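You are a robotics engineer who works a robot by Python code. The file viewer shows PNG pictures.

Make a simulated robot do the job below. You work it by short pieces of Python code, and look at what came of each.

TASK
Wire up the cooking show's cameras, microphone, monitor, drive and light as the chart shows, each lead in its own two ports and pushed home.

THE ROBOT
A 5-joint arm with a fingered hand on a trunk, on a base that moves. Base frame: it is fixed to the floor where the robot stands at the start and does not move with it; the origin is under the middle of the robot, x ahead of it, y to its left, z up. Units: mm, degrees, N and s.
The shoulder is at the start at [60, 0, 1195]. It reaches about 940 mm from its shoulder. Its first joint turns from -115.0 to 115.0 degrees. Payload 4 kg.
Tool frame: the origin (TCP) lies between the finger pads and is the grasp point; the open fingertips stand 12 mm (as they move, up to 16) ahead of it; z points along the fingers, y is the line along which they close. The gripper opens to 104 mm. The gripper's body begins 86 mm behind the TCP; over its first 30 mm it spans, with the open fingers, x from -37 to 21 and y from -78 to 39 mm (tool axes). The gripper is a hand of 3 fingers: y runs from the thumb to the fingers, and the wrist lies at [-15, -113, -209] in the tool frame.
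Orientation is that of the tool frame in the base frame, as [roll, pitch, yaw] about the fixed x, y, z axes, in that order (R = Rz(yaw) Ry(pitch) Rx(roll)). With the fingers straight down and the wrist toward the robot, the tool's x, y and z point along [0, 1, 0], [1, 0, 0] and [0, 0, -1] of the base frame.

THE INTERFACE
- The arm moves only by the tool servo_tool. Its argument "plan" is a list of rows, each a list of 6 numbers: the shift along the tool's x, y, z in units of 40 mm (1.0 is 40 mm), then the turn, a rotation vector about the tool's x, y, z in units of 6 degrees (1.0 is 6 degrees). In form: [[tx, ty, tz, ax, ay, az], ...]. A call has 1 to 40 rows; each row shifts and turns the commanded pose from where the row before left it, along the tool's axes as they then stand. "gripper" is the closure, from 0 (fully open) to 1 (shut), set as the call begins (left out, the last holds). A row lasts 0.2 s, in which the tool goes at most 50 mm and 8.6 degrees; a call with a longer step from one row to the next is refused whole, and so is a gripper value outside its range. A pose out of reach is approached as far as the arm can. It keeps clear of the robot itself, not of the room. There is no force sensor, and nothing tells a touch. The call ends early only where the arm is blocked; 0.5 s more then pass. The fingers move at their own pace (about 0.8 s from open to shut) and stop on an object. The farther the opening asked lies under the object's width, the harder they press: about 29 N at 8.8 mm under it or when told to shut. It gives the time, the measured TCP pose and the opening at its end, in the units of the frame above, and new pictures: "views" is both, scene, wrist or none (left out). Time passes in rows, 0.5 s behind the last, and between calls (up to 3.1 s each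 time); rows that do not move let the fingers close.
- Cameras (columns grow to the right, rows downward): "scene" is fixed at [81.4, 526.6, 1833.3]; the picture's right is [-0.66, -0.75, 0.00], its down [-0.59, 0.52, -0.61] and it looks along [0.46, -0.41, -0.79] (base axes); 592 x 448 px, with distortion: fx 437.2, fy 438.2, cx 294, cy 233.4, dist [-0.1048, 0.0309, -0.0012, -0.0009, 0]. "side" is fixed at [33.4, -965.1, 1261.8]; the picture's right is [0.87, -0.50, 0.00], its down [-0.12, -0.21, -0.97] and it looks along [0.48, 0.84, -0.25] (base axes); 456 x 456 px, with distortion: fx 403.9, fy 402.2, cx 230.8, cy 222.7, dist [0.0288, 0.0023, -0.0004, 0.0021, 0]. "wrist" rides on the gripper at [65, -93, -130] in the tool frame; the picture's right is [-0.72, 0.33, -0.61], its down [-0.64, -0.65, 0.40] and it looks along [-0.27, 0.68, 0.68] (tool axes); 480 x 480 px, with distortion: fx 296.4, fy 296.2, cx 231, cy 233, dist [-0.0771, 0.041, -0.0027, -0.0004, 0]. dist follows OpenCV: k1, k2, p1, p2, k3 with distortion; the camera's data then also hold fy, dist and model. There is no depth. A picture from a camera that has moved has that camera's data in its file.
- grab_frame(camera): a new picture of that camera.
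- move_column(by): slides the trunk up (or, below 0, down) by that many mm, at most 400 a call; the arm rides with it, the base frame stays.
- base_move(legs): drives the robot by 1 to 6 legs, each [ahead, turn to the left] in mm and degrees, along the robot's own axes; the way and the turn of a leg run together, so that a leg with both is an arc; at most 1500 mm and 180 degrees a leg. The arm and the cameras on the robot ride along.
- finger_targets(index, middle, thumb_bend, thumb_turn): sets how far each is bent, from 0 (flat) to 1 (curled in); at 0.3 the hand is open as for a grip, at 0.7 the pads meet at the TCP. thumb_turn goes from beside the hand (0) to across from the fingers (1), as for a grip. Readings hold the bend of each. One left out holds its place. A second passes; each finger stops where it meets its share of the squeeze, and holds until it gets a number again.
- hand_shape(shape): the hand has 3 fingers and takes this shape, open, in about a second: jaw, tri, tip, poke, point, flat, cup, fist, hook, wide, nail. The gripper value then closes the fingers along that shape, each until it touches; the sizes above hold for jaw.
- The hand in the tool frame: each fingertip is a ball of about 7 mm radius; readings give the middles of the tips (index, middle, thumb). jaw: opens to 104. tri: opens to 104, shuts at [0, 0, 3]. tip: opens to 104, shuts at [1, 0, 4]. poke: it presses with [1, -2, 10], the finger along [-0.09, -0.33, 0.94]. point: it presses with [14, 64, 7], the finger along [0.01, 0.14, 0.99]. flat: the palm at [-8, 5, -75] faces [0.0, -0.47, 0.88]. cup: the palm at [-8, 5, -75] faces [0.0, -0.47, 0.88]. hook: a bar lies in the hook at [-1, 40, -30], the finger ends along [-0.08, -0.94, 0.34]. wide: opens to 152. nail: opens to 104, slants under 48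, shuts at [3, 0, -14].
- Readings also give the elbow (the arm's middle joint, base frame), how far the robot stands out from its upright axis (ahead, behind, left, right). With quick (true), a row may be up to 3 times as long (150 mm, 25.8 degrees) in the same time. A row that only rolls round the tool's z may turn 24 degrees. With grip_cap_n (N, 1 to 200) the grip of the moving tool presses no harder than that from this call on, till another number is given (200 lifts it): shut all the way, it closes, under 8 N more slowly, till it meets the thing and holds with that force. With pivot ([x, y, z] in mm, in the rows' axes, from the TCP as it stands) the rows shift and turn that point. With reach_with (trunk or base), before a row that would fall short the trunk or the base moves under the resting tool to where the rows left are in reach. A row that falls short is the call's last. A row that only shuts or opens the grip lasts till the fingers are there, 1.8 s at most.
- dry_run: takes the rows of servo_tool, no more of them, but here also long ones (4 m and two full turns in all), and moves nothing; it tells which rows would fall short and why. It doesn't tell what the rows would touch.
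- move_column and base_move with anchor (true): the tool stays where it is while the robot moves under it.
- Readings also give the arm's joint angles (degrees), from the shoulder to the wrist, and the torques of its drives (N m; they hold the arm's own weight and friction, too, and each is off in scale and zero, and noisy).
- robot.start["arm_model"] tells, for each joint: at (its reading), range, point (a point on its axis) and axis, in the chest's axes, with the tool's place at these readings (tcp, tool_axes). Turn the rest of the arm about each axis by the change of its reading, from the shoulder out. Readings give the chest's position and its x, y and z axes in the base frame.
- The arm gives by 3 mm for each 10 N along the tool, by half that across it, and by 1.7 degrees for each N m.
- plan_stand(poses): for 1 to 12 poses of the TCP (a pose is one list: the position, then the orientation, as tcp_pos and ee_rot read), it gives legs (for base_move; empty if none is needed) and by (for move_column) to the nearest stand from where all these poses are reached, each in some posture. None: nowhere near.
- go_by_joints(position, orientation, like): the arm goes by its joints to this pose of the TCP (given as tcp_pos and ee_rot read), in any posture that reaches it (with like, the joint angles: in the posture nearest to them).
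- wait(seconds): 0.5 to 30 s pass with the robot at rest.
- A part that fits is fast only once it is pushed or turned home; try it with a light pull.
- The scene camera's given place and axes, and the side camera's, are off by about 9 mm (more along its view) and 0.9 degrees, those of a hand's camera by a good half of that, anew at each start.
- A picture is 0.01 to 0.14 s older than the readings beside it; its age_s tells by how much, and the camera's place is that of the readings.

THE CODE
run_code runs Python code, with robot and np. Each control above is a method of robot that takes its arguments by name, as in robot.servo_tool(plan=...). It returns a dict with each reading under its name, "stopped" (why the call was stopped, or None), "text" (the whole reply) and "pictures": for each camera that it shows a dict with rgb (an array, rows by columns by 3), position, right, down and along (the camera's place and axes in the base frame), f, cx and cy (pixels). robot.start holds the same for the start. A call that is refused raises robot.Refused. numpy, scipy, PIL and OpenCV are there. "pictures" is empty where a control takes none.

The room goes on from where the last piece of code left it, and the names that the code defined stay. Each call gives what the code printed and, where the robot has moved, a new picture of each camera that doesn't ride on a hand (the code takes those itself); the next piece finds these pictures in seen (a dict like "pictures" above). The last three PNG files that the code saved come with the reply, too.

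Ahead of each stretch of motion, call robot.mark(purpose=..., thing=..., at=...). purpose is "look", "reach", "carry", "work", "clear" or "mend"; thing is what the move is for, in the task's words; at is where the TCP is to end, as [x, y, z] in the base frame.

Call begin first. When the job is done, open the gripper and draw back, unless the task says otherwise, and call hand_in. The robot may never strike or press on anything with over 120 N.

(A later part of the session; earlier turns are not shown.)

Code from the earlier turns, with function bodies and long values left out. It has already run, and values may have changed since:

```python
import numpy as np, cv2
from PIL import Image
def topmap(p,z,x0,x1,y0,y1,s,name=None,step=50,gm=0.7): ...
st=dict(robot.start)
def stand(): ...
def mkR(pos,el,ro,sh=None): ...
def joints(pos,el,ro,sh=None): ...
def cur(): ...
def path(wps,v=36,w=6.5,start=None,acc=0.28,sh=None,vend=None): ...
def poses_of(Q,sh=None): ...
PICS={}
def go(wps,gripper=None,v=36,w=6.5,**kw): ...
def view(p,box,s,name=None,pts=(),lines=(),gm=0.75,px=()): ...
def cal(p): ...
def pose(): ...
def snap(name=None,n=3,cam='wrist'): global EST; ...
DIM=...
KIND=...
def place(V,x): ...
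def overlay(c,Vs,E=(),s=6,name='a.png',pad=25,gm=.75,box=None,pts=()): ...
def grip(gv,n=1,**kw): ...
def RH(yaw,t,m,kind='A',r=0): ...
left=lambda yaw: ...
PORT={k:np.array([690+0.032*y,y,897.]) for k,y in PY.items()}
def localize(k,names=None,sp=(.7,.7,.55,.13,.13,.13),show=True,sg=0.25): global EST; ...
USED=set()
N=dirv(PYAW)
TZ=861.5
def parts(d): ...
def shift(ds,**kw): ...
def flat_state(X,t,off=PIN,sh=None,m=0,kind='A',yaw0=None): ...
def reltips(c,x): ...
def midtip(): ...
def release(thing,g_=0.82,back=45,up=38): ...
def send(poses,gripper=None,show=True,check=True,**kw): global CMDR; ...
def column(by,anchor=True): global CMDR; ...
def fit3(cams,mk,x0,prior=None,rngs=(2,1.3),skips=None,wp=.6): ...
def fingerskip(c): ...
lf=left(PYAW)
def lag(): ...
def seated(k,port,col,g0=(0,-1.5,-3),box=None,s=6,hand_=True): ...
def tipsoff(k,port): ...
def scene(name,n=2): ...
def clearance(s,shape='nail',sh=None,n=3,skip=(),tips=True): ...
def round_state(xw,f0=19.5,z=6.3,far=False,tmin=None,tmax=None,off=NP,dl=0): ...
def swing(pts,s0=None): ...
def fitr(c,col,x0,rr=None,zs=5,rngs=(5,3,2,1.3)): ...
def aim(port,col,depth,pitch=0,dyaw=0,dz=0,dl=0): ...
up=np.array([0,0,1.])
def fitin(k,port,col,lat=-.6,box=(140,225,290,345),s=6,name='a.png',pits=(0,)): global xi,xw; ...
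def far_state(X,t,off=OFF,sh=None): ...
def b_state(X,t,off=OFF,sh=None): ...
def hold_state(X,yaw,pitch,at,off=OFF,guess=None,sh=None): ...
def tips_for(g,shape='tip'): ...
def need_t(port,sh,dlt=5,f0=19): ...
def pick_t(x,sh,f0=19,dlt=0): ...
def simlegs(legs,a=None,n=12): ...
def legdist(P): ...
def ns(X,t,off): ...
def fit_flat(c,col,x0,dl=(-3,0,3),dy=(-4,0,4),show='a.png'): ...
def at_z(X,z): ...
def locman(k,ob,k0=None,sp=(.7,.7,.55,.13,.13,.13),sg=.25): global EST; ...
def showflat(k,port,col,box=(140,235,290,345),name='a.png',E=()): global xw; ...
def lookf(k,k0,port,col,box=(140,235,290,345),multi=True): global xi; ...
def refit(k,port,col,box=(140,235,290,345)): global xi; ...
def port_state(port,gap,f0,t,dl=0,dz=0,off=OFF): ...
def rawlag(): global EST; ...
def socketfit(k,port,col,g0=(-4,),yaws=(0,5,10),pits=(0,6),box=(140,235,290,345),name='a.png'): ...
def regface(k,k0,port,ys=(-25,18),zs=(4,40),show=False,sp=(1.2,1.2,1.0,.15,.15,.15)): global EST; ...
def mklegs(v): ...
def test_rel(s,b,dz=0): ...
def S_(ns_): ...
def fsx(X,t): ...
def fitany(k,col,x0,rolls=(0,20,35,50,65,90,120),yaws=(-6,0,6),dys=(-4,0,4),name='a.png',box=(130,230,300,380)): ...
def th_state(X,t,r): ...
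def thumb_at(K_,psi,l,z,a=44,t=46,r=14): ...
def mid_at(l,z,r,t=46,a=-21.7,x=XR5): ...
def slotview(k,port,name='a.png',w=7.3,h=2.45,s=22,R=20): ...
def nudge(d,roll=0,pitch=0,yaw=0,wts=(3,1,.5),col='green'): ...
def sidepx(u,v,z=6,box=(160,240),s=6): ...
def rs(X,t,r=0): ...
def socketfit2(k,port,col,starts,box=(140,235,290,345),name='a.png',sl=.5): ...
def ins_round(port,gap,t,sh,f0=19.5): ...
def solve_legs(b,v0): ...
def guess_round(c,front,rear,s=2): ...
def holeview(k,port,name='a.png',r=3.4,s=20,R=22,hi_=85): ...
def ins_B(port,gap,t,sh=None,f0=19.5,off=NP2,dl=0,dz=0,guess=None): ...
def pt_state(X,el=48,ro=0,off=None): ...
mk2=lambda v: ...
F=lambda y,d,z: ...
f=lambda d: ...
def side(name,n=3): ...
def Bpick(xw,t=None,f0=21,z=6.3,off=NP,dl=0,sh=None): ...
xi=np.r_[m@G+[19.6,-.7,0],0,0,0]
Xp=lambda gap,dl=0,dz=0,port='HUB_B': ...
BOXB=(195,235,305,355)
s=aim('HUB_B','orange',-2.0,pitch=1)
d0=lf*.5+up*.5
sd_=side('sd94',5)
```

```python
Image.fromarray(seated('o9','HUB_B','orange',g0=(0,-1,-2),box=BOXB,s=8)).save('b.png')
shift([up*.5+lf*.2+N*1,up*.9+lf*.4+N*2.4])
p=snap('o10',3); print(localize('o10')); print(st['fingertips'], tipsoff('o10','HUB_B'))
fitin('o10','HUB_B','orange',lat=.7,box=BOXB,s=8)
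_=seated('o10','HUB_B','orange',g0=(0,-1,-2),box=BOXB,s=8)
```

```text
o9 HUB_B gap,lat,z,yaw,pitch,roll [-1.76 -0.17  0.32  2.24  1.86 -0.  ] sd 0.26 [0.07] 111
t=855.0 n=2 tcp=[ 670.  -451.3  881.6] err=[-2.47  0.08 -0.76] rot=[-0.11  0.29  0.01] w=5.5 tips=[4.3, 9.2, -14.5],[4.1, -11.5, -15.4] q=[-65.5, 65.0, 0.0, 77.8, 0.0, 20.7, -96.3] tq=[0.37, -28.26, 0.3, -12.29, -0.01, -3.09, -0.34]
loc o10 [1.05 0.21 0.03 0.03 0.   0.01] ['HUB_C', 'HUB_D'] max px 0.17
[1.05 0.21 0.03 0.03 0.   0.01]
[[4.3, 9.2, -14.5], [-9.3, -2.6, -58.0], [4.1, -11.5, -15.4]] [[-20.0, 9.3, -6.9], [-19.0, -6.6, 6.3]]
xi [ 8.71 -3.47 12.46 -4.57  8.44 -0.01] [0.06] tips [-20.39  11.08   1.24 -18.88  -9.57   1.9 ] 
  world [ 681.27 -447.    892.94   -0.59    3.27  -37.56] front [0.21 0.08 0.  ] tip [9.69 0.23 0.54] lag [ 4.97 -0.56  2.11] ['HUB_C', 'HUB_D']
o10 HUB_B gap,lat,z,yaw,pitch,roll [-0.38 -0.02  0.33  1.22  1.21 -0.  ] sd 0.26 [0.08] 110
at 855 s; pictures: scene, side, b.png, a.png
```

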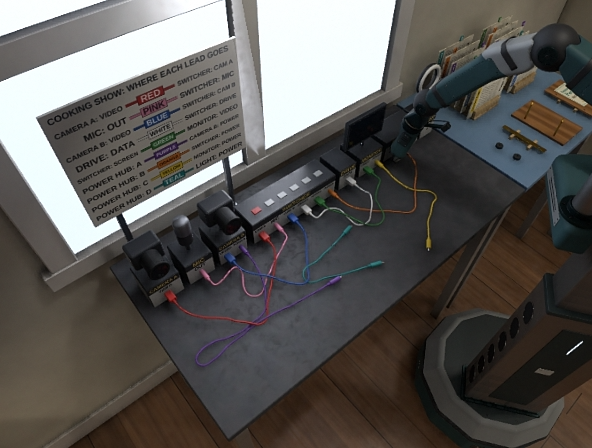

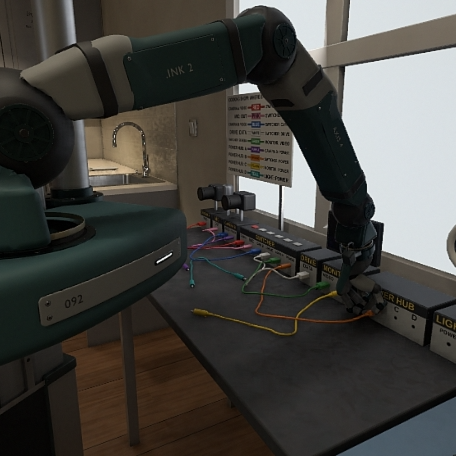

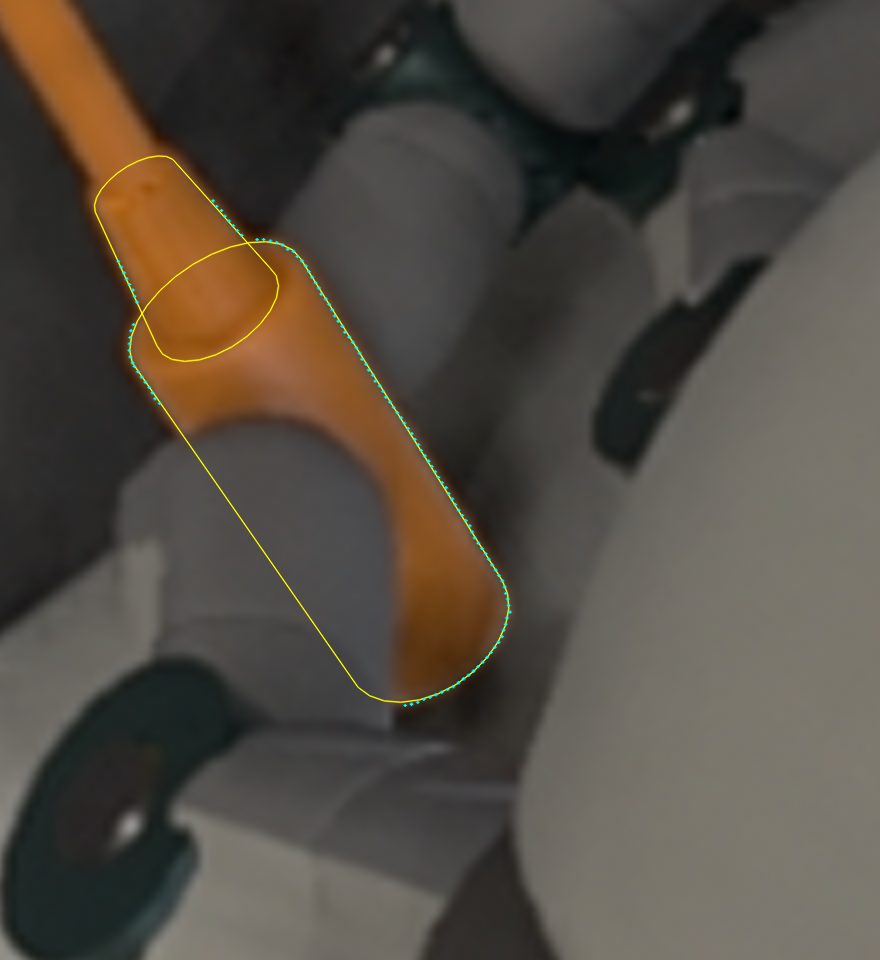

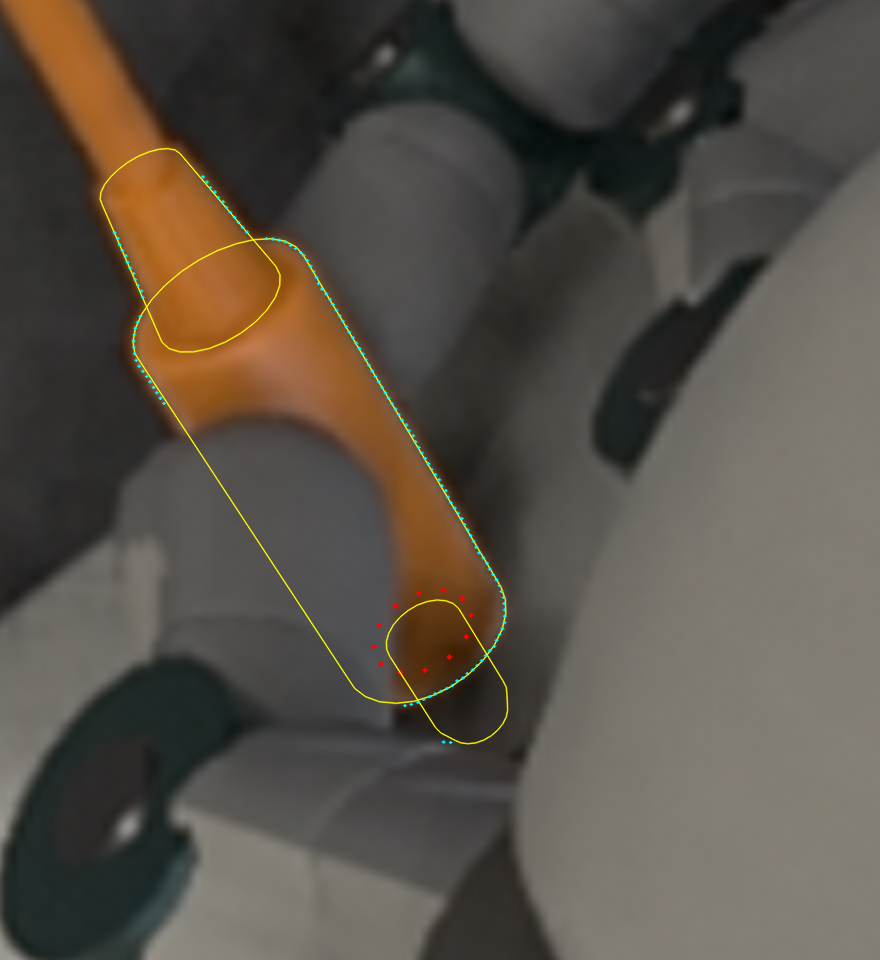

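```python
L_=N*5.3+lf*.5+up*1.6; shift([-L_*.6,-L_-N*2,-L_-N*4])
p=snap('o11',3); print(localize('o11')); print(st['fingertips'], tipsoff('o11','HUB_B'),lag())
xi[0]+=3
fitin('o11','HUB_B','orange',lat=.7,box=BOXB,s=8)
_=seated('o11','HUB_B','orange',g0=(0,-1,-2),box=BOXB,s=8)
```

```text
t=856.1 n=3 tcp=[ 666.8 -452.   882.3] err=[ 4.96 -0.32  1.96] rot=[ 0.07 -0.07 -0.14] w=5.7 tips=[4.2, 8.8, -13.2],[3.4, -12.7, -14.8] q=[-65.6, 64.5, 0.0, 78.8, 0.0, 20.1, -96.2] tq=[-0.98, -21.71, 0.1, -4.12, -0.02, 0.54, 0.18]
loc o11 [ 1.06  0.29 -0.14  0.04  0.01  0.02] ['HUB_C', 'HUB_D'] max px 0.17
[ 1.06  0.29 -0.14  0.04  0.01  0.02]
[[4.2, 8.8, -13.2], [-9.1, -2.5, -59.1], [3.4, -12.7, -14.8]] [[-21.6, 8.0, -7.5], [-20.3, -8.0, 6.9]] [-1.75 -0.31  0.46]
xi [10.21 -3.62 13.09 -2.57  8.39 -0.02] [0.07] tips [-21.03  11.5   -0.42 -19.87  -9.99   1.21] 
  world [ 680.59 -447.06  893.53    0.92    2.06  -37.26] front [-0.48  0.01  0.58] tip [9.01 0.4  0.92] lag [-1.75 -0.31  0.46] ['HUB_C', 'HUB_D']
o11 HUB_B gap,lat,z,yaw,pitch,roll [-0.48  0.02  0.45  2.48  1.24  0.  ] sd 0.27 [0.08] 110
at 856 s; pictures: scene, side, a.png
```

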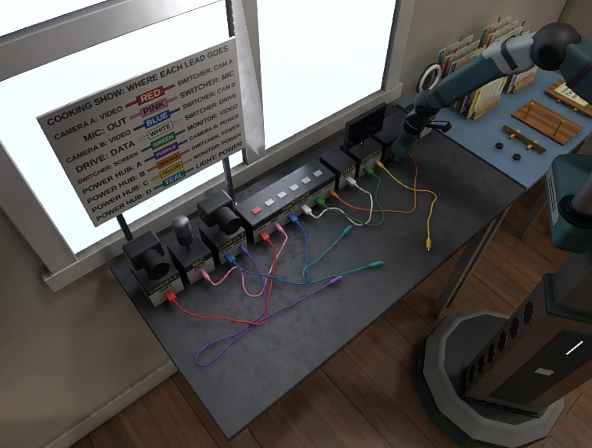

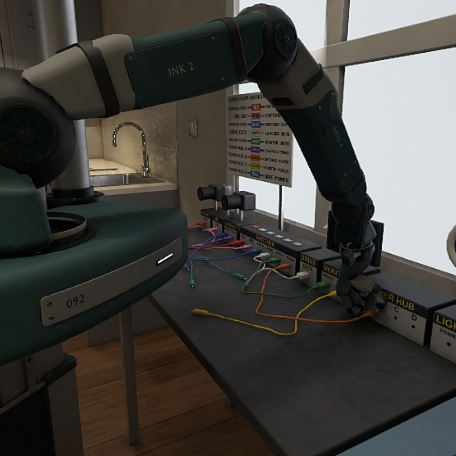

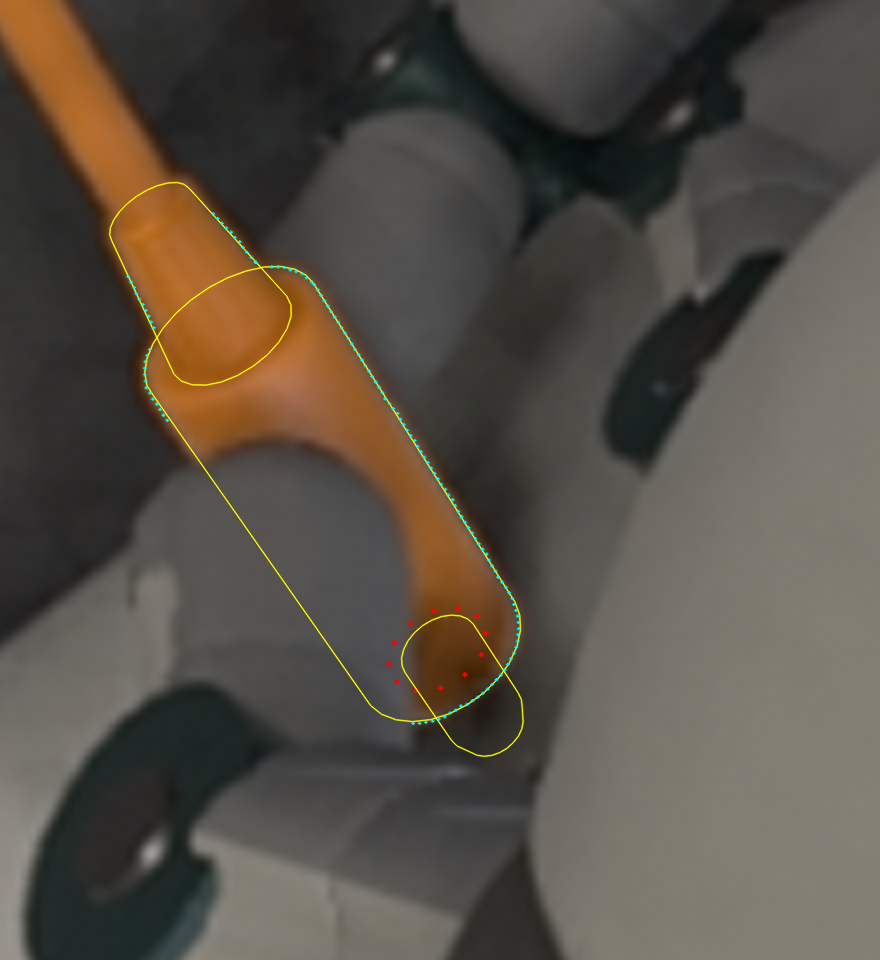

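```python
USED.add('HUB_B') if isinstance(USED,set) else USED.append('HUB_B')
cs=scene('sc95',5)
topmap(cs,TZ+5,300,700,-560,-120,2.4,name='a.png',step=20)
sd_=side('sd95',4); topmap(sd_,TZ+5,300,700,-560,-120,2.4,name='b.png',step=20)
```

```text
at 856 s; pictures: a.png, b.png
```

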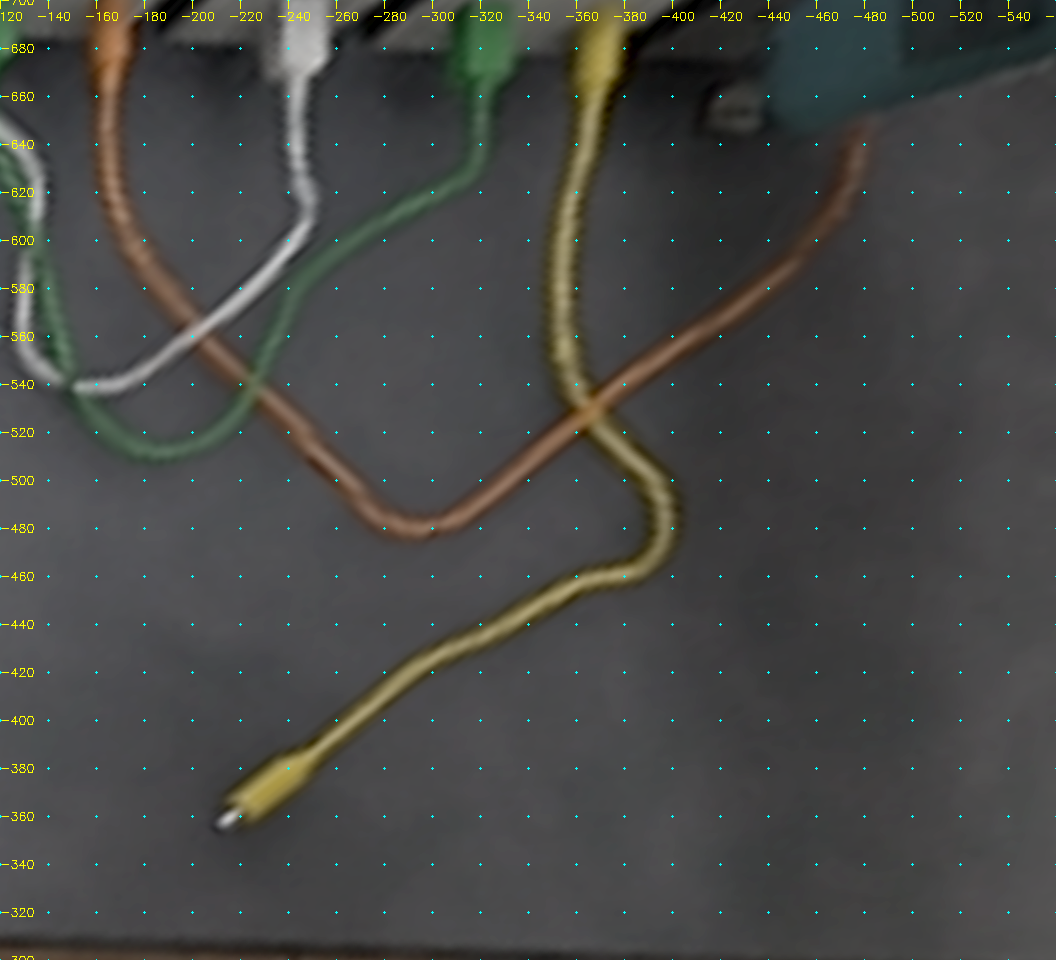

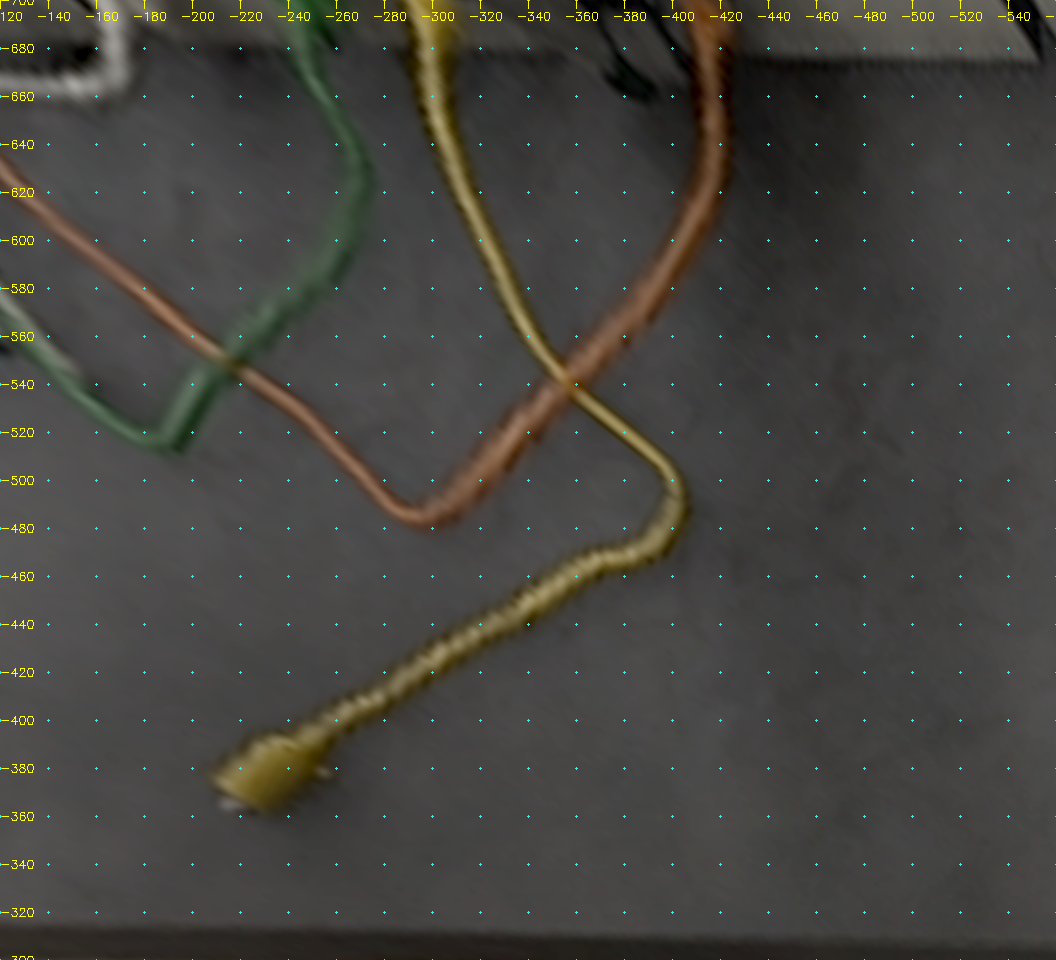

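```python
xy2=np.array([365,-219,TZ+5.85,123.])
sh2=stand()+[0,0,70,0]
s,t_,y=round_state(xy2); print(s,t_,y,joints(s[:3],s[3],s[4],sh2),joints(s[:3]+[0,0,35],s[3],s[4],sh2))
W=release('orange lead',0.8,back=48,up=36)
for q in path(W): print(clearance(q,n=2,skip=('HUB_B',)),end=' ')
go(W,v=30)
p=snap('o12',3); print(localize('o12'))
_=seated('o12','HUB_B','orange',g0=(0,-1,-2),s=8); Image.fromarray(_).save('a.png')
column(70,anchor=False)
s,t_,y=round_state(xy2); hov=s+[0,0,32,0,0]
robot.mark(purpose='reach',thing='yellow lead',at=[float(v) for v in s[:3]])
s0=cur(); mid=(s0+hov)/2; mid[:2]+=[5,15]; mid[2]=TZ+90; mid[3]=57
Q=path([mid,hov],v=42,w=8); print([int(joints(q[:3],q[3],q[4])[5]) for q in Q])
go([mid,hov],gripper=0.78,v=42,w=8)
p=snap('yy1',3)
Image.fromarray(PICS['yy1']['rgb']).resize((960,960),Image.BICUBIC).save('b.png')
```

```text
[ 378.43 -235.1   853.19   52.87    5.75] 3.472565293317408 122.99999999999972 [-94.27  69.22 119.19 -45.54   5.75 415.76] [-94.27  63.   123.61 -43.74   5.75 393.87]
[(9, 'midPIP', 'boxes'), (13, 'idxDIP', 'table')] [(17, 'midPIP', 'boxes'), (20, 'idxDIP', 'table')] [(29, 'idxDIP', 'table'), (32, 'idxPIP', 'table')] [(34, 'idxDIP', 'table'), (37, 'idxPIP', 'table')] [(36, 'idxDIP', 'table'), (39, 'idxPIP', 'table')] [(37, 'idxDIP', 'table'), (40, 'idxPIP', 'table')] t=859.1 n=6 tcp=[ 605.8 -431.2  907.6] err=[ 0.54 -0.84 -2.11] rot=[ 0.07 -0.18 -0.24] w=20.8 tips=[2.3, 18.6, -13.3],[2.7, -18.7, -15.4] q=[-68.7, 54.3, 0.0, 96.2, 0.0, 12.6, -96.0] tq=[-0.68, -20.87, 0.31, -4.77, 0.01, -0.28, 0.09]
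loc o12 [ 0.61  0.94  0.03  0.03 -0.01  0.05] ['HUB_C', 'HUB_D'] max px 0.11
[ 0.61  0.94  0.03  0.03 -0.01  0.05]
o12 HUB_B gap,lat,z,yaw,pitch,roll [ 3.94  0.17  0.01 -0.13 -0.08 -0.  ] sd 0.53 [0.37] 9
column 860.5 [  49.07 -511.13 1327.59  -56.67] tcp [605.6, -431.1, 978.6]
[514, 503, 487, 467, 449, 434, 421, 411, 402, 396, 393, 391, 391, 391]
t=863.7 n=14 tcp=[ 379.2 -234.5  885.7] err=[0.75 0.61 0.5 ] rot=[ 0.14 -0.03  0.09] w=22.2 tips=[2.5, 18.8, -12.8],[1.6, -19.1, -15.2] q=[-94.3, 62.7, 0.0, 123.9, 0.0, -43.8, 5.7] tq=[-0.44, -17.41, 0.26, -1.04, 0.0, -0.69, 0.09]
at 864 s; pictures: scene, side, a.png, b.png
```

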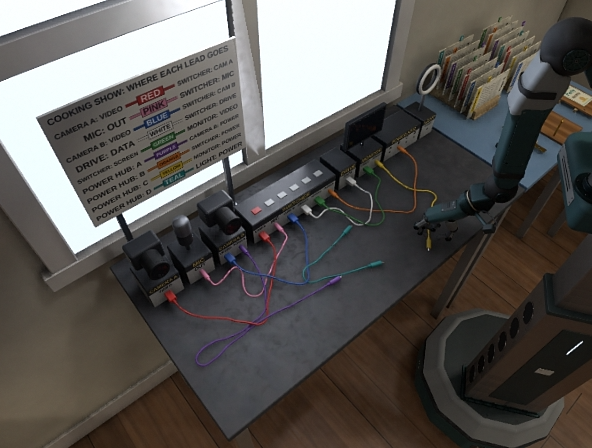

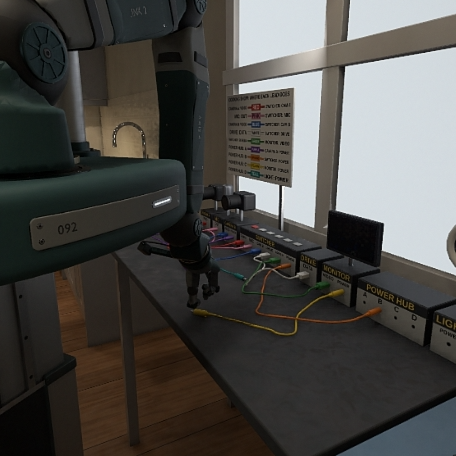

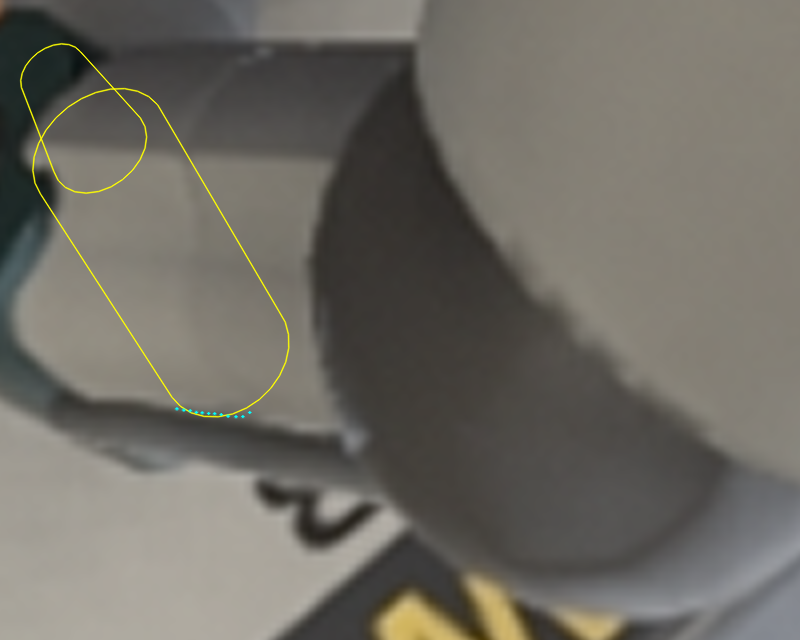

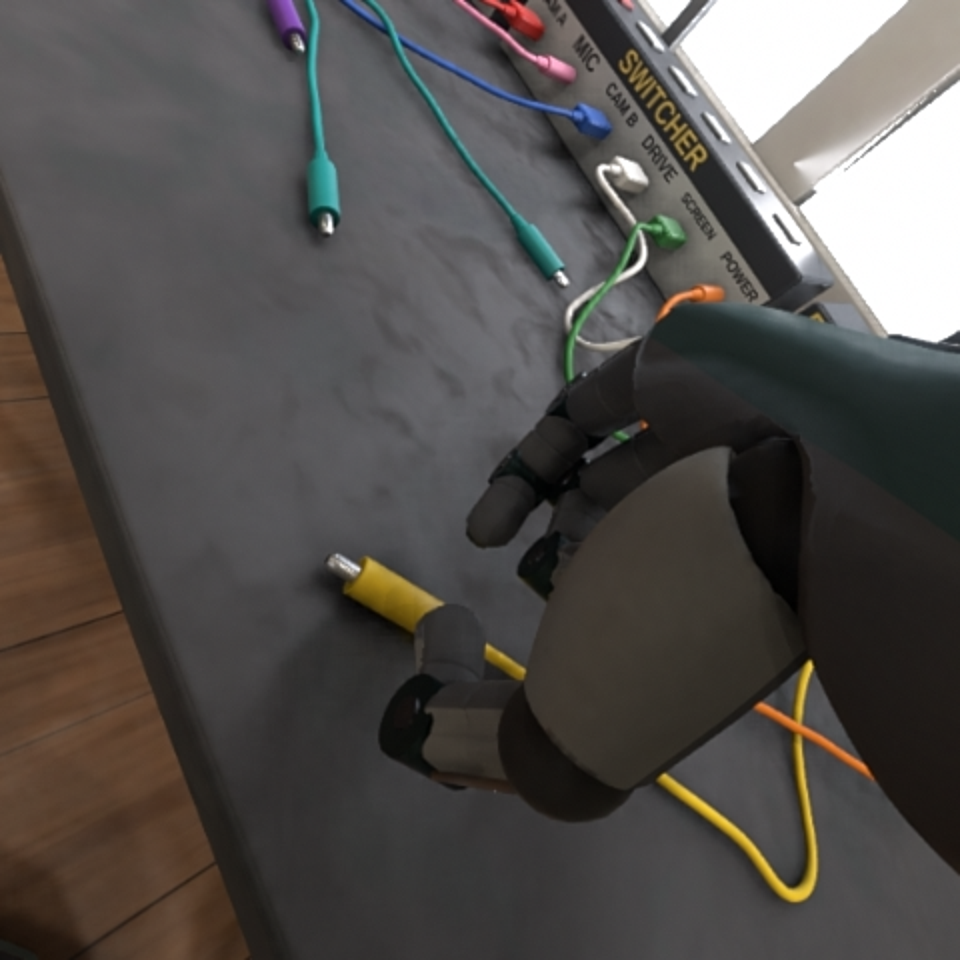

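```python
c=cal(PICS['yy1'])
xy=guess_round(c,(356,578),(445,626)); print(xy)
xy,E,Vs=fitr(c,'yellow',xy,zs=.4)
overlay(c,Vs,E,s=8,name='a.png')
s,t_,y=round_state(xy); print(s,t_,y,s-cur())
```

```text
[ 367.22 -219.1   867.35  130.7     0.      0.  ]
plug [ 368.07 -218.7     5.95  122.74   -9.54    0.  ] [0.15] tips [[-17.6, -19.1, 31.5], [-18.8, 18.8, 33.7]]
[ 381.44 -234.88  853.19   52.87    5.65] 3.414242981254276 122.73664884685451 [  2.63  -0.03 -32.77   0.11   0.1 ]
at 864 s; pictures: a.png
```

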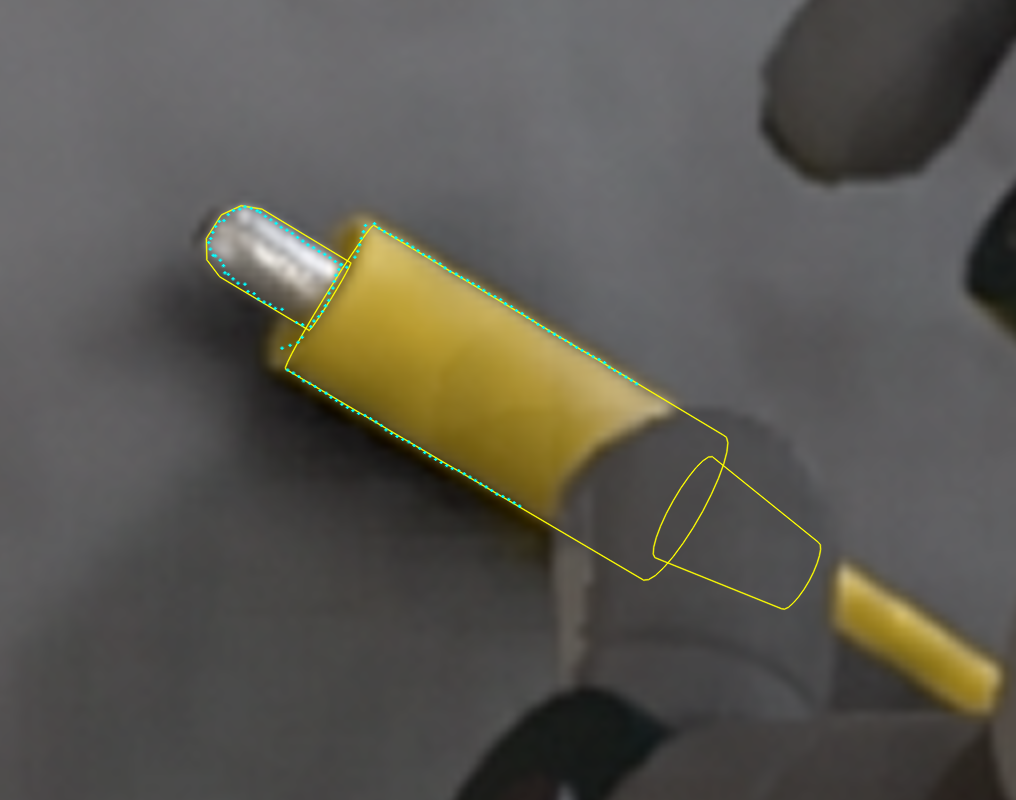

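```python
def fitflat(c,col,x0,rngs=(4,2.5,1.5)):
    dd=DIM[KIND[col]]; x0=np.array(x0[:5],float); x0[4]=-1
    mk1=lambda v:[[place(V,np.r_[v[:5],0]) for V in parts(dd)]]
    x,sd,E,res=fit3([c],mk1,x0,prior=lambda v:np.r_[(v[:2]-x0[:2])/8,(v[2]-TZ-5.9)/.3,(v[3]-x0[3])/8,(v[4]+1)/.3],rngs=rngs,skips=[fingerskip(c)])
    x=np.r_[x,0]; print('plug',x-[0,0,TZ,0,0,0],res,'tips',reltips(c,x).round(1).tolist()); return x,E[0],mk1(x)[0]
xy,E,Vs=fitflat(c,'yellow',guess_round(c,(356,578),(445,626)))
s,t_,y=round_state(xy,f0=20.5); print(s,t_,y,s-cur())
go([s+[0,0,10,0,0],s+[0,0,1.0,0,0]],v=18)
p=snap('yy2',3); c=cal(p)
xy,E,Vs=fitflat(c,'yellow',xy)
overlay(c,Vs,E,s=8,name='a.png',pad=35)
```

```text
plug [ 367.32 -218.07    6.19  127.89   -1.04    0.  ] [0.21] tips [[-20.2, -17.6, 31.2], [-18.0, 20.2, 33.5]]
[ 383.26 -234.49  853.31   53.01   -0.34] -0.19730462218038897 127.88978042551054 [  4.45   0.36 -32.66   0.25  -5.89]
t=865.0 n=5 tcp=[ 384.9 -233.   855. ] err=[1.64 1.49 0.69] rot=[0.02 0.14 0.01] w=22.2 tips=[2.5, 18.8, -12.8],[1.6, -19.1, -15.2] q=[-94.4, 68.0, 0.0, 119.1, 0.0, -44.0, -0.1] tq=[-0.41, -18.32, 0.08, -0.44, -0.01, -0.7, 0.14]
plug [ 367.99 -216.95    6.45  128.05   -0.86    0.  ] [0.26] tips [[-20.4, -21.6, -0.7], [-21.2, 16.3, 1.8]]
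at 865 s; pictures: scene, side, a.png
```

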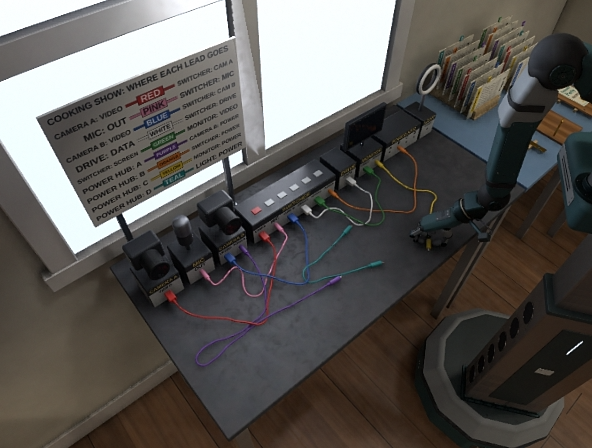

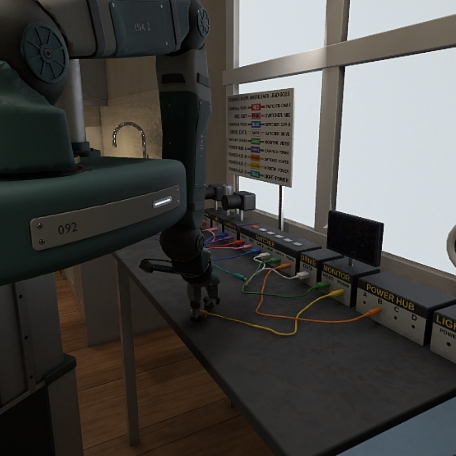

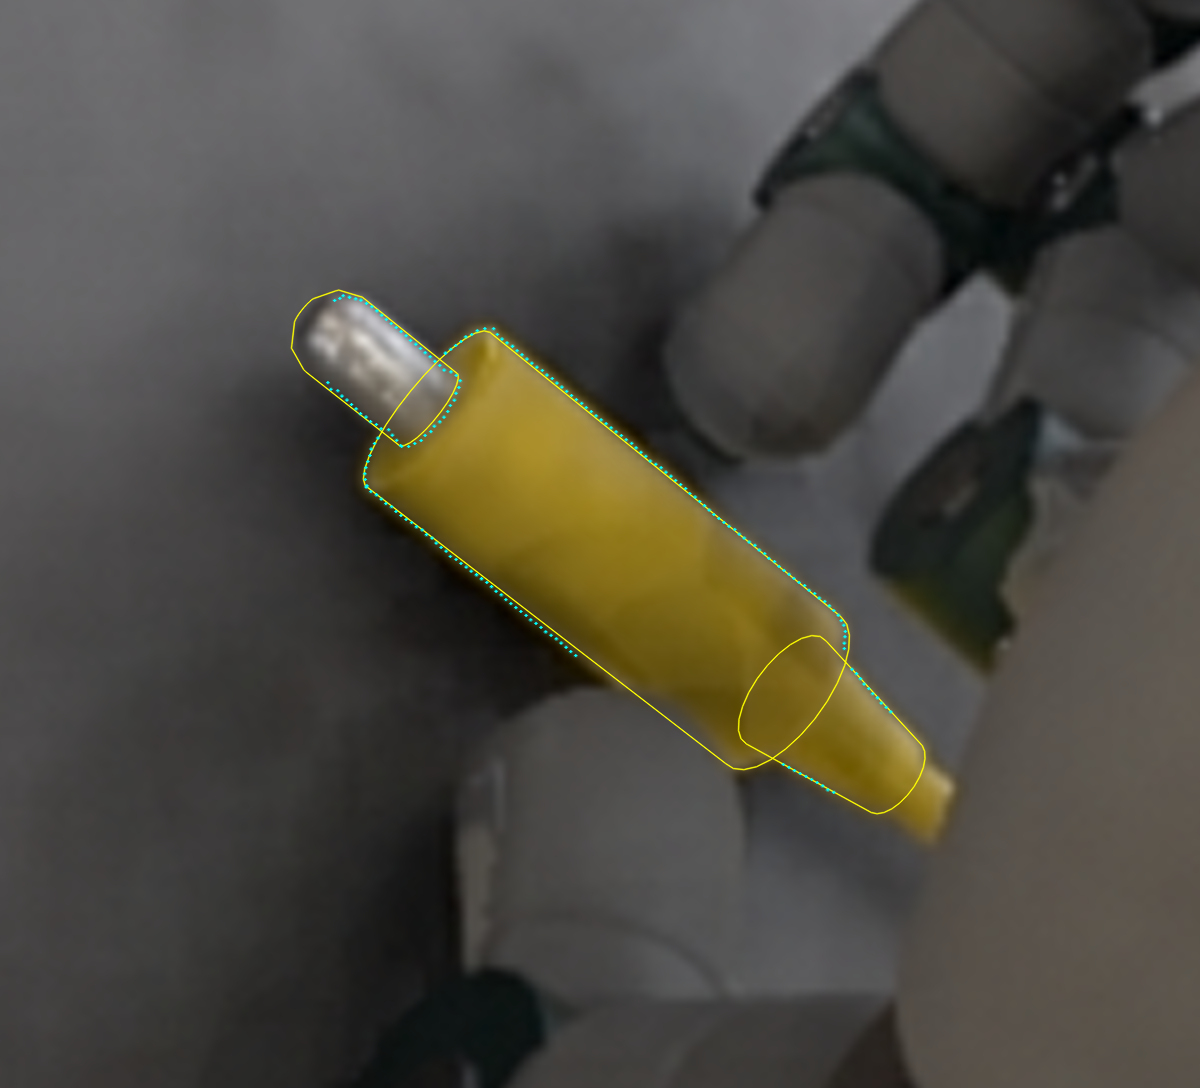

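```python
shift([left(xy[3])*.4-up*.8,left(xy[3])*.4-up*.8],gripper=1.0,grip_cap_n=3)
grip(1.0)
p=snap('yy3',3); c=cal(p)
xy,E,Vs=fitflat(c,'yellow',xy)
overlay(c,Vs,E,s=8,name='a.png',pad=35)
m=midtip(); P_,R_=pose(); X0=P_+R_@m; print(X0-[0,0,TZ])
Wc=[]
for u,t in ((.33,12),(.67,24),(1,35)):
    s,y=flat_state(X0+u*np.array([52,8,.1]),t,off=m); Wc.append(s); print(y,joints(s[:3],s[3],s[4]).round(0))
```

```text
t=865.9 n=2 tcp=[ 384.6 -233.5  855.2] err=[ 0.65 -0.01  1.44] rot=[ 0.12 -0.1   0.05] w=8.5 tips=[3.0, 10.3, -12.9],[2.8, -14.5, -14.5] q=[-94.4, 68.0, 0.0, 119.2, 0.0, -44.2, -0.1] tq=[-0.41, -17.75, 0.14, -0.04, -0.01, -0.37, 0.1]
t=866.5 tcp=[384.2, -234.0, 853.7] w=7.3 tips=[[3.3, 8.8, -14.3], [-8.3, -4.2, -51.4], [1.9, -13.8, -14.6]] bend=[0.75, 0.96, 0.5, 1.0] tq=[-0.46, -17.79, 0.01, -0.79, -0.02, -0.67, 0.11]
plug [ 366.55 -218.8     6.29  131.31   -0.87    0.  ] [0.24] tips [[-20.4, -11.4, 0.8], [-20.4, 11.3, 1.1]]
[ 380.05 -234.08    7.2 ]
109.96554039948488 [-92.  69. 118. -46.  19. 423.]
95.41177338102226 [-90.  72. 116. -52.  36. 429.]
85.37191696679433 [-89.  76. 114. -59.  49. 439.]
at 867 s; pictures: scene, side, a.png
```

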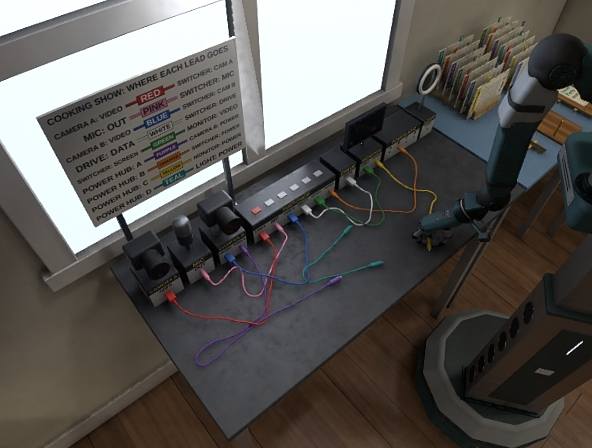

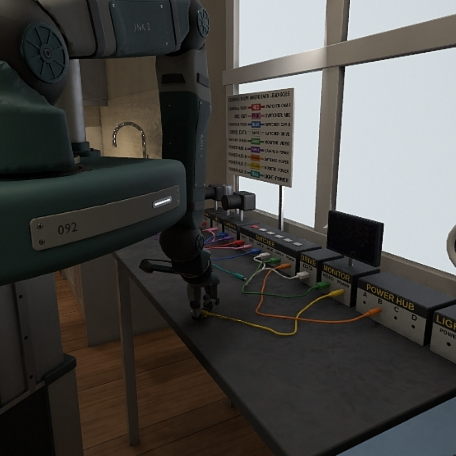

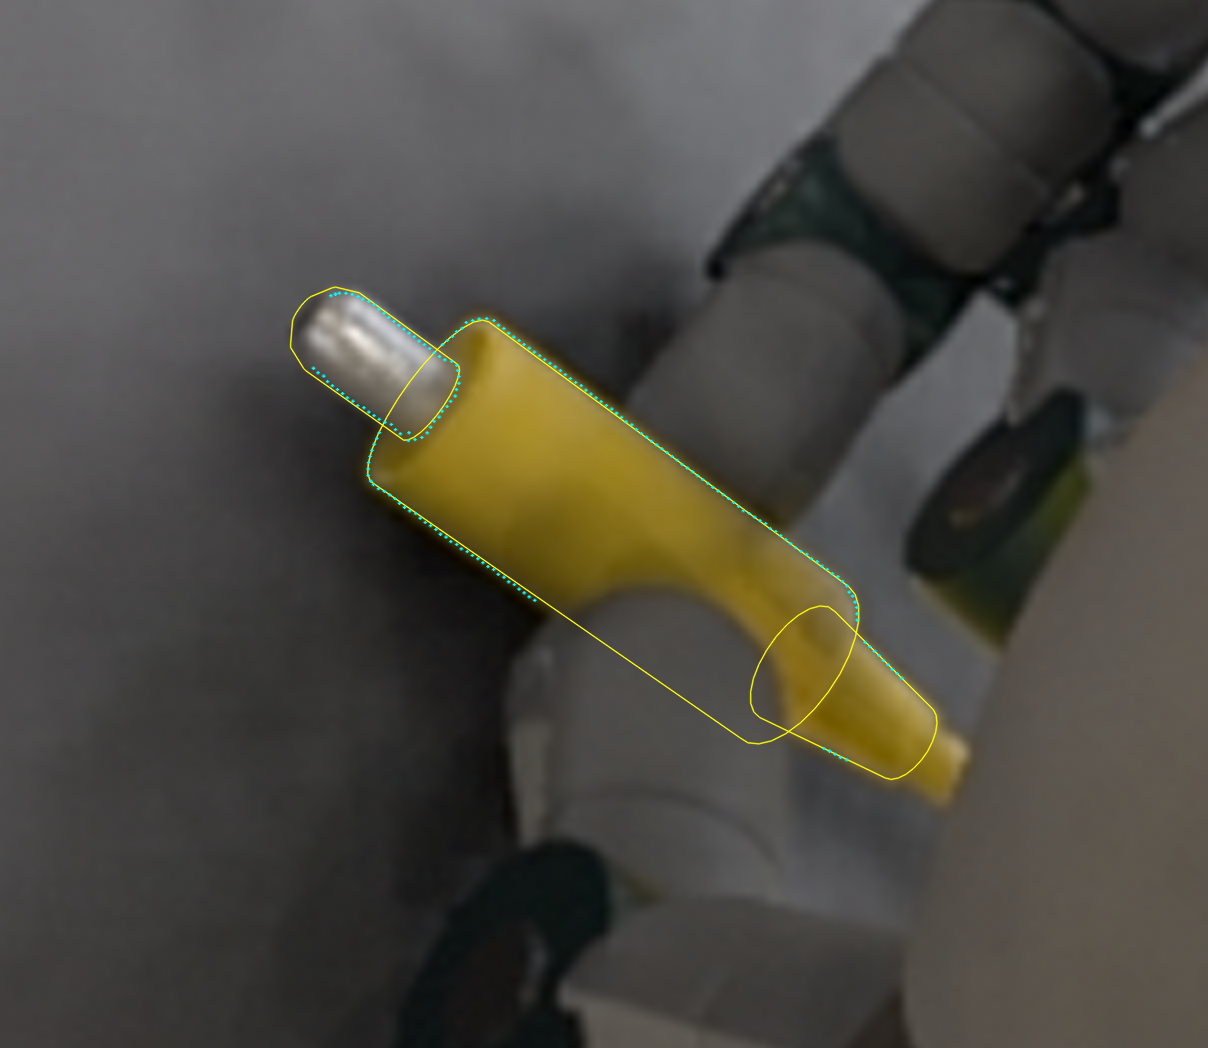

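```python
Wc=[]
for u,t in ((.33,12),(.67,24),(1,35)):
    s,y=flat_state(X0+np.array([50*u,16*u-4*u*u,-.3*u]),t,off=m); Wc.append(s)
G=RH(0,35,0).T; xi=np.r_[m@G+[20.4,0,0],2,0,0]
Ws=swing([(np.r_[478,-230,TZ+38],66),(np.r_[535,-290,TZ+76],35),(np.r_[562,-385,TZ+78],10)],s0=Wc[-1])
Q1=path(Wc+Ws,v=22,w=6)
for q in Q1[::3]: print(q.round(1),clearance(q,n=1),(q[:3]+mkR(q[:3],q[3],q[4])@m-[0,0,TZ]).round(1),int(joints(q[:3],q[3],q[4])[5]))
robot.mark(purpose='carry',thing='yellow lead',at=[float(v) for v in PORT['HUB_C']-N*40])
send(poses_of(Q1))
p=snap('yy4',3); print(localize('yy4'))
Image.fromarray(PICS['yy4']['rgb']).resize((960,960),Image.BICUBIC).save('b.png')
_=fitin('yy4','HUB_C','yellow',lat=-.3,pits=(0,8,16,24))
```

```text
[ 384.4 -234.3  854.2   52.9    0.7] [(-1, 'idxtip', 'table')] [ 380.9 -233.8    7.2] 415
[ 392.8 -230.4  854.    52.2   12.3] [(-1, 'idxtip', 'table')] [ 390.3 -231.     7.1] 420
[ 407.  -224.6  854.    49.5   28.4] [(-1, 'idxtip', 'table')] [ 405.  -227.1    7.1] 426
[ 424.5 -217.8  854.6   43.    43.5] [(-2, 'thtip', 'table')] [ 421.9 -222.9    6.8] 434
[ 448.2 -217.3  862.3   45.2   58.2] [(3, 'midPIP', 'table')] [ 446.2 -223.7   14.1] 444
[ 472.5 -222.   882.    55.8   70.4] [(17, 'midPIP', 'table')] [ 472.2 -228.4   34. ] 453
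[ 502.8 -239.1  904.9   60.6   84.4] [(35, 'midPIP', 'table')] [ 502.5 -246.5   56.4] 460
[ 532.4 -274.7  924.1   63.1   97.6] [(51, 'midPIP', 'table')] [ 531.  -282.8   75. ] 460
[ 555.3 -327.6  927.4   63.9  109.7] [(51, 'midPIP', 'table')] [ 552.1 -336.1   77.7] 457
[ 566.  -372.5  928.1   64.1  116.1] [(51, 'midPIP', 'table')] [ 561.4 -380.8   78. ] 452
t=872.8 n=29 tcp=[ 565.5 -376.9  927. ] err=[-1.2  -0.2  -1.06] rot=[ 0.03 -0.    0.02] w=4.7 tips=[4.5, 7.4, -13.6],[3.3, -13.3, -14.6] q=[-68.7, 59.1, 0.0, 111.6, 0.0, -16.6, 116.7] tq=[0.13, -19.0, 0.18, -2.79, -0.05, -0.43, -0.03]
loc yy4 [ 0.37  0.79 -0.27  0.06  0.02  0.06] ['HUB_A', 'HUB_C', 'HUB_D'] max px 0.09
[ 0.37  0.79 -0.27  0.06  0.02  0.06]
xi [12.93  1.51 20.23 -5.75 17.14 -0.  ] [0.48] tips [-17.27 -10.57  -1.48 -20.69   9.87  -0.29] 
  world [ 580.75 -386.95  942.     -7.39    6.91   44.22] front [-101.9    97.6    49.04] tip [-92.52  96.62  50.19] lag [ 0.22 -1.25  0.33] ['HUB_A', 'HUB_C', 'HUB_D']
at 873 s; pictures: scene, side, b.png, a.png
```

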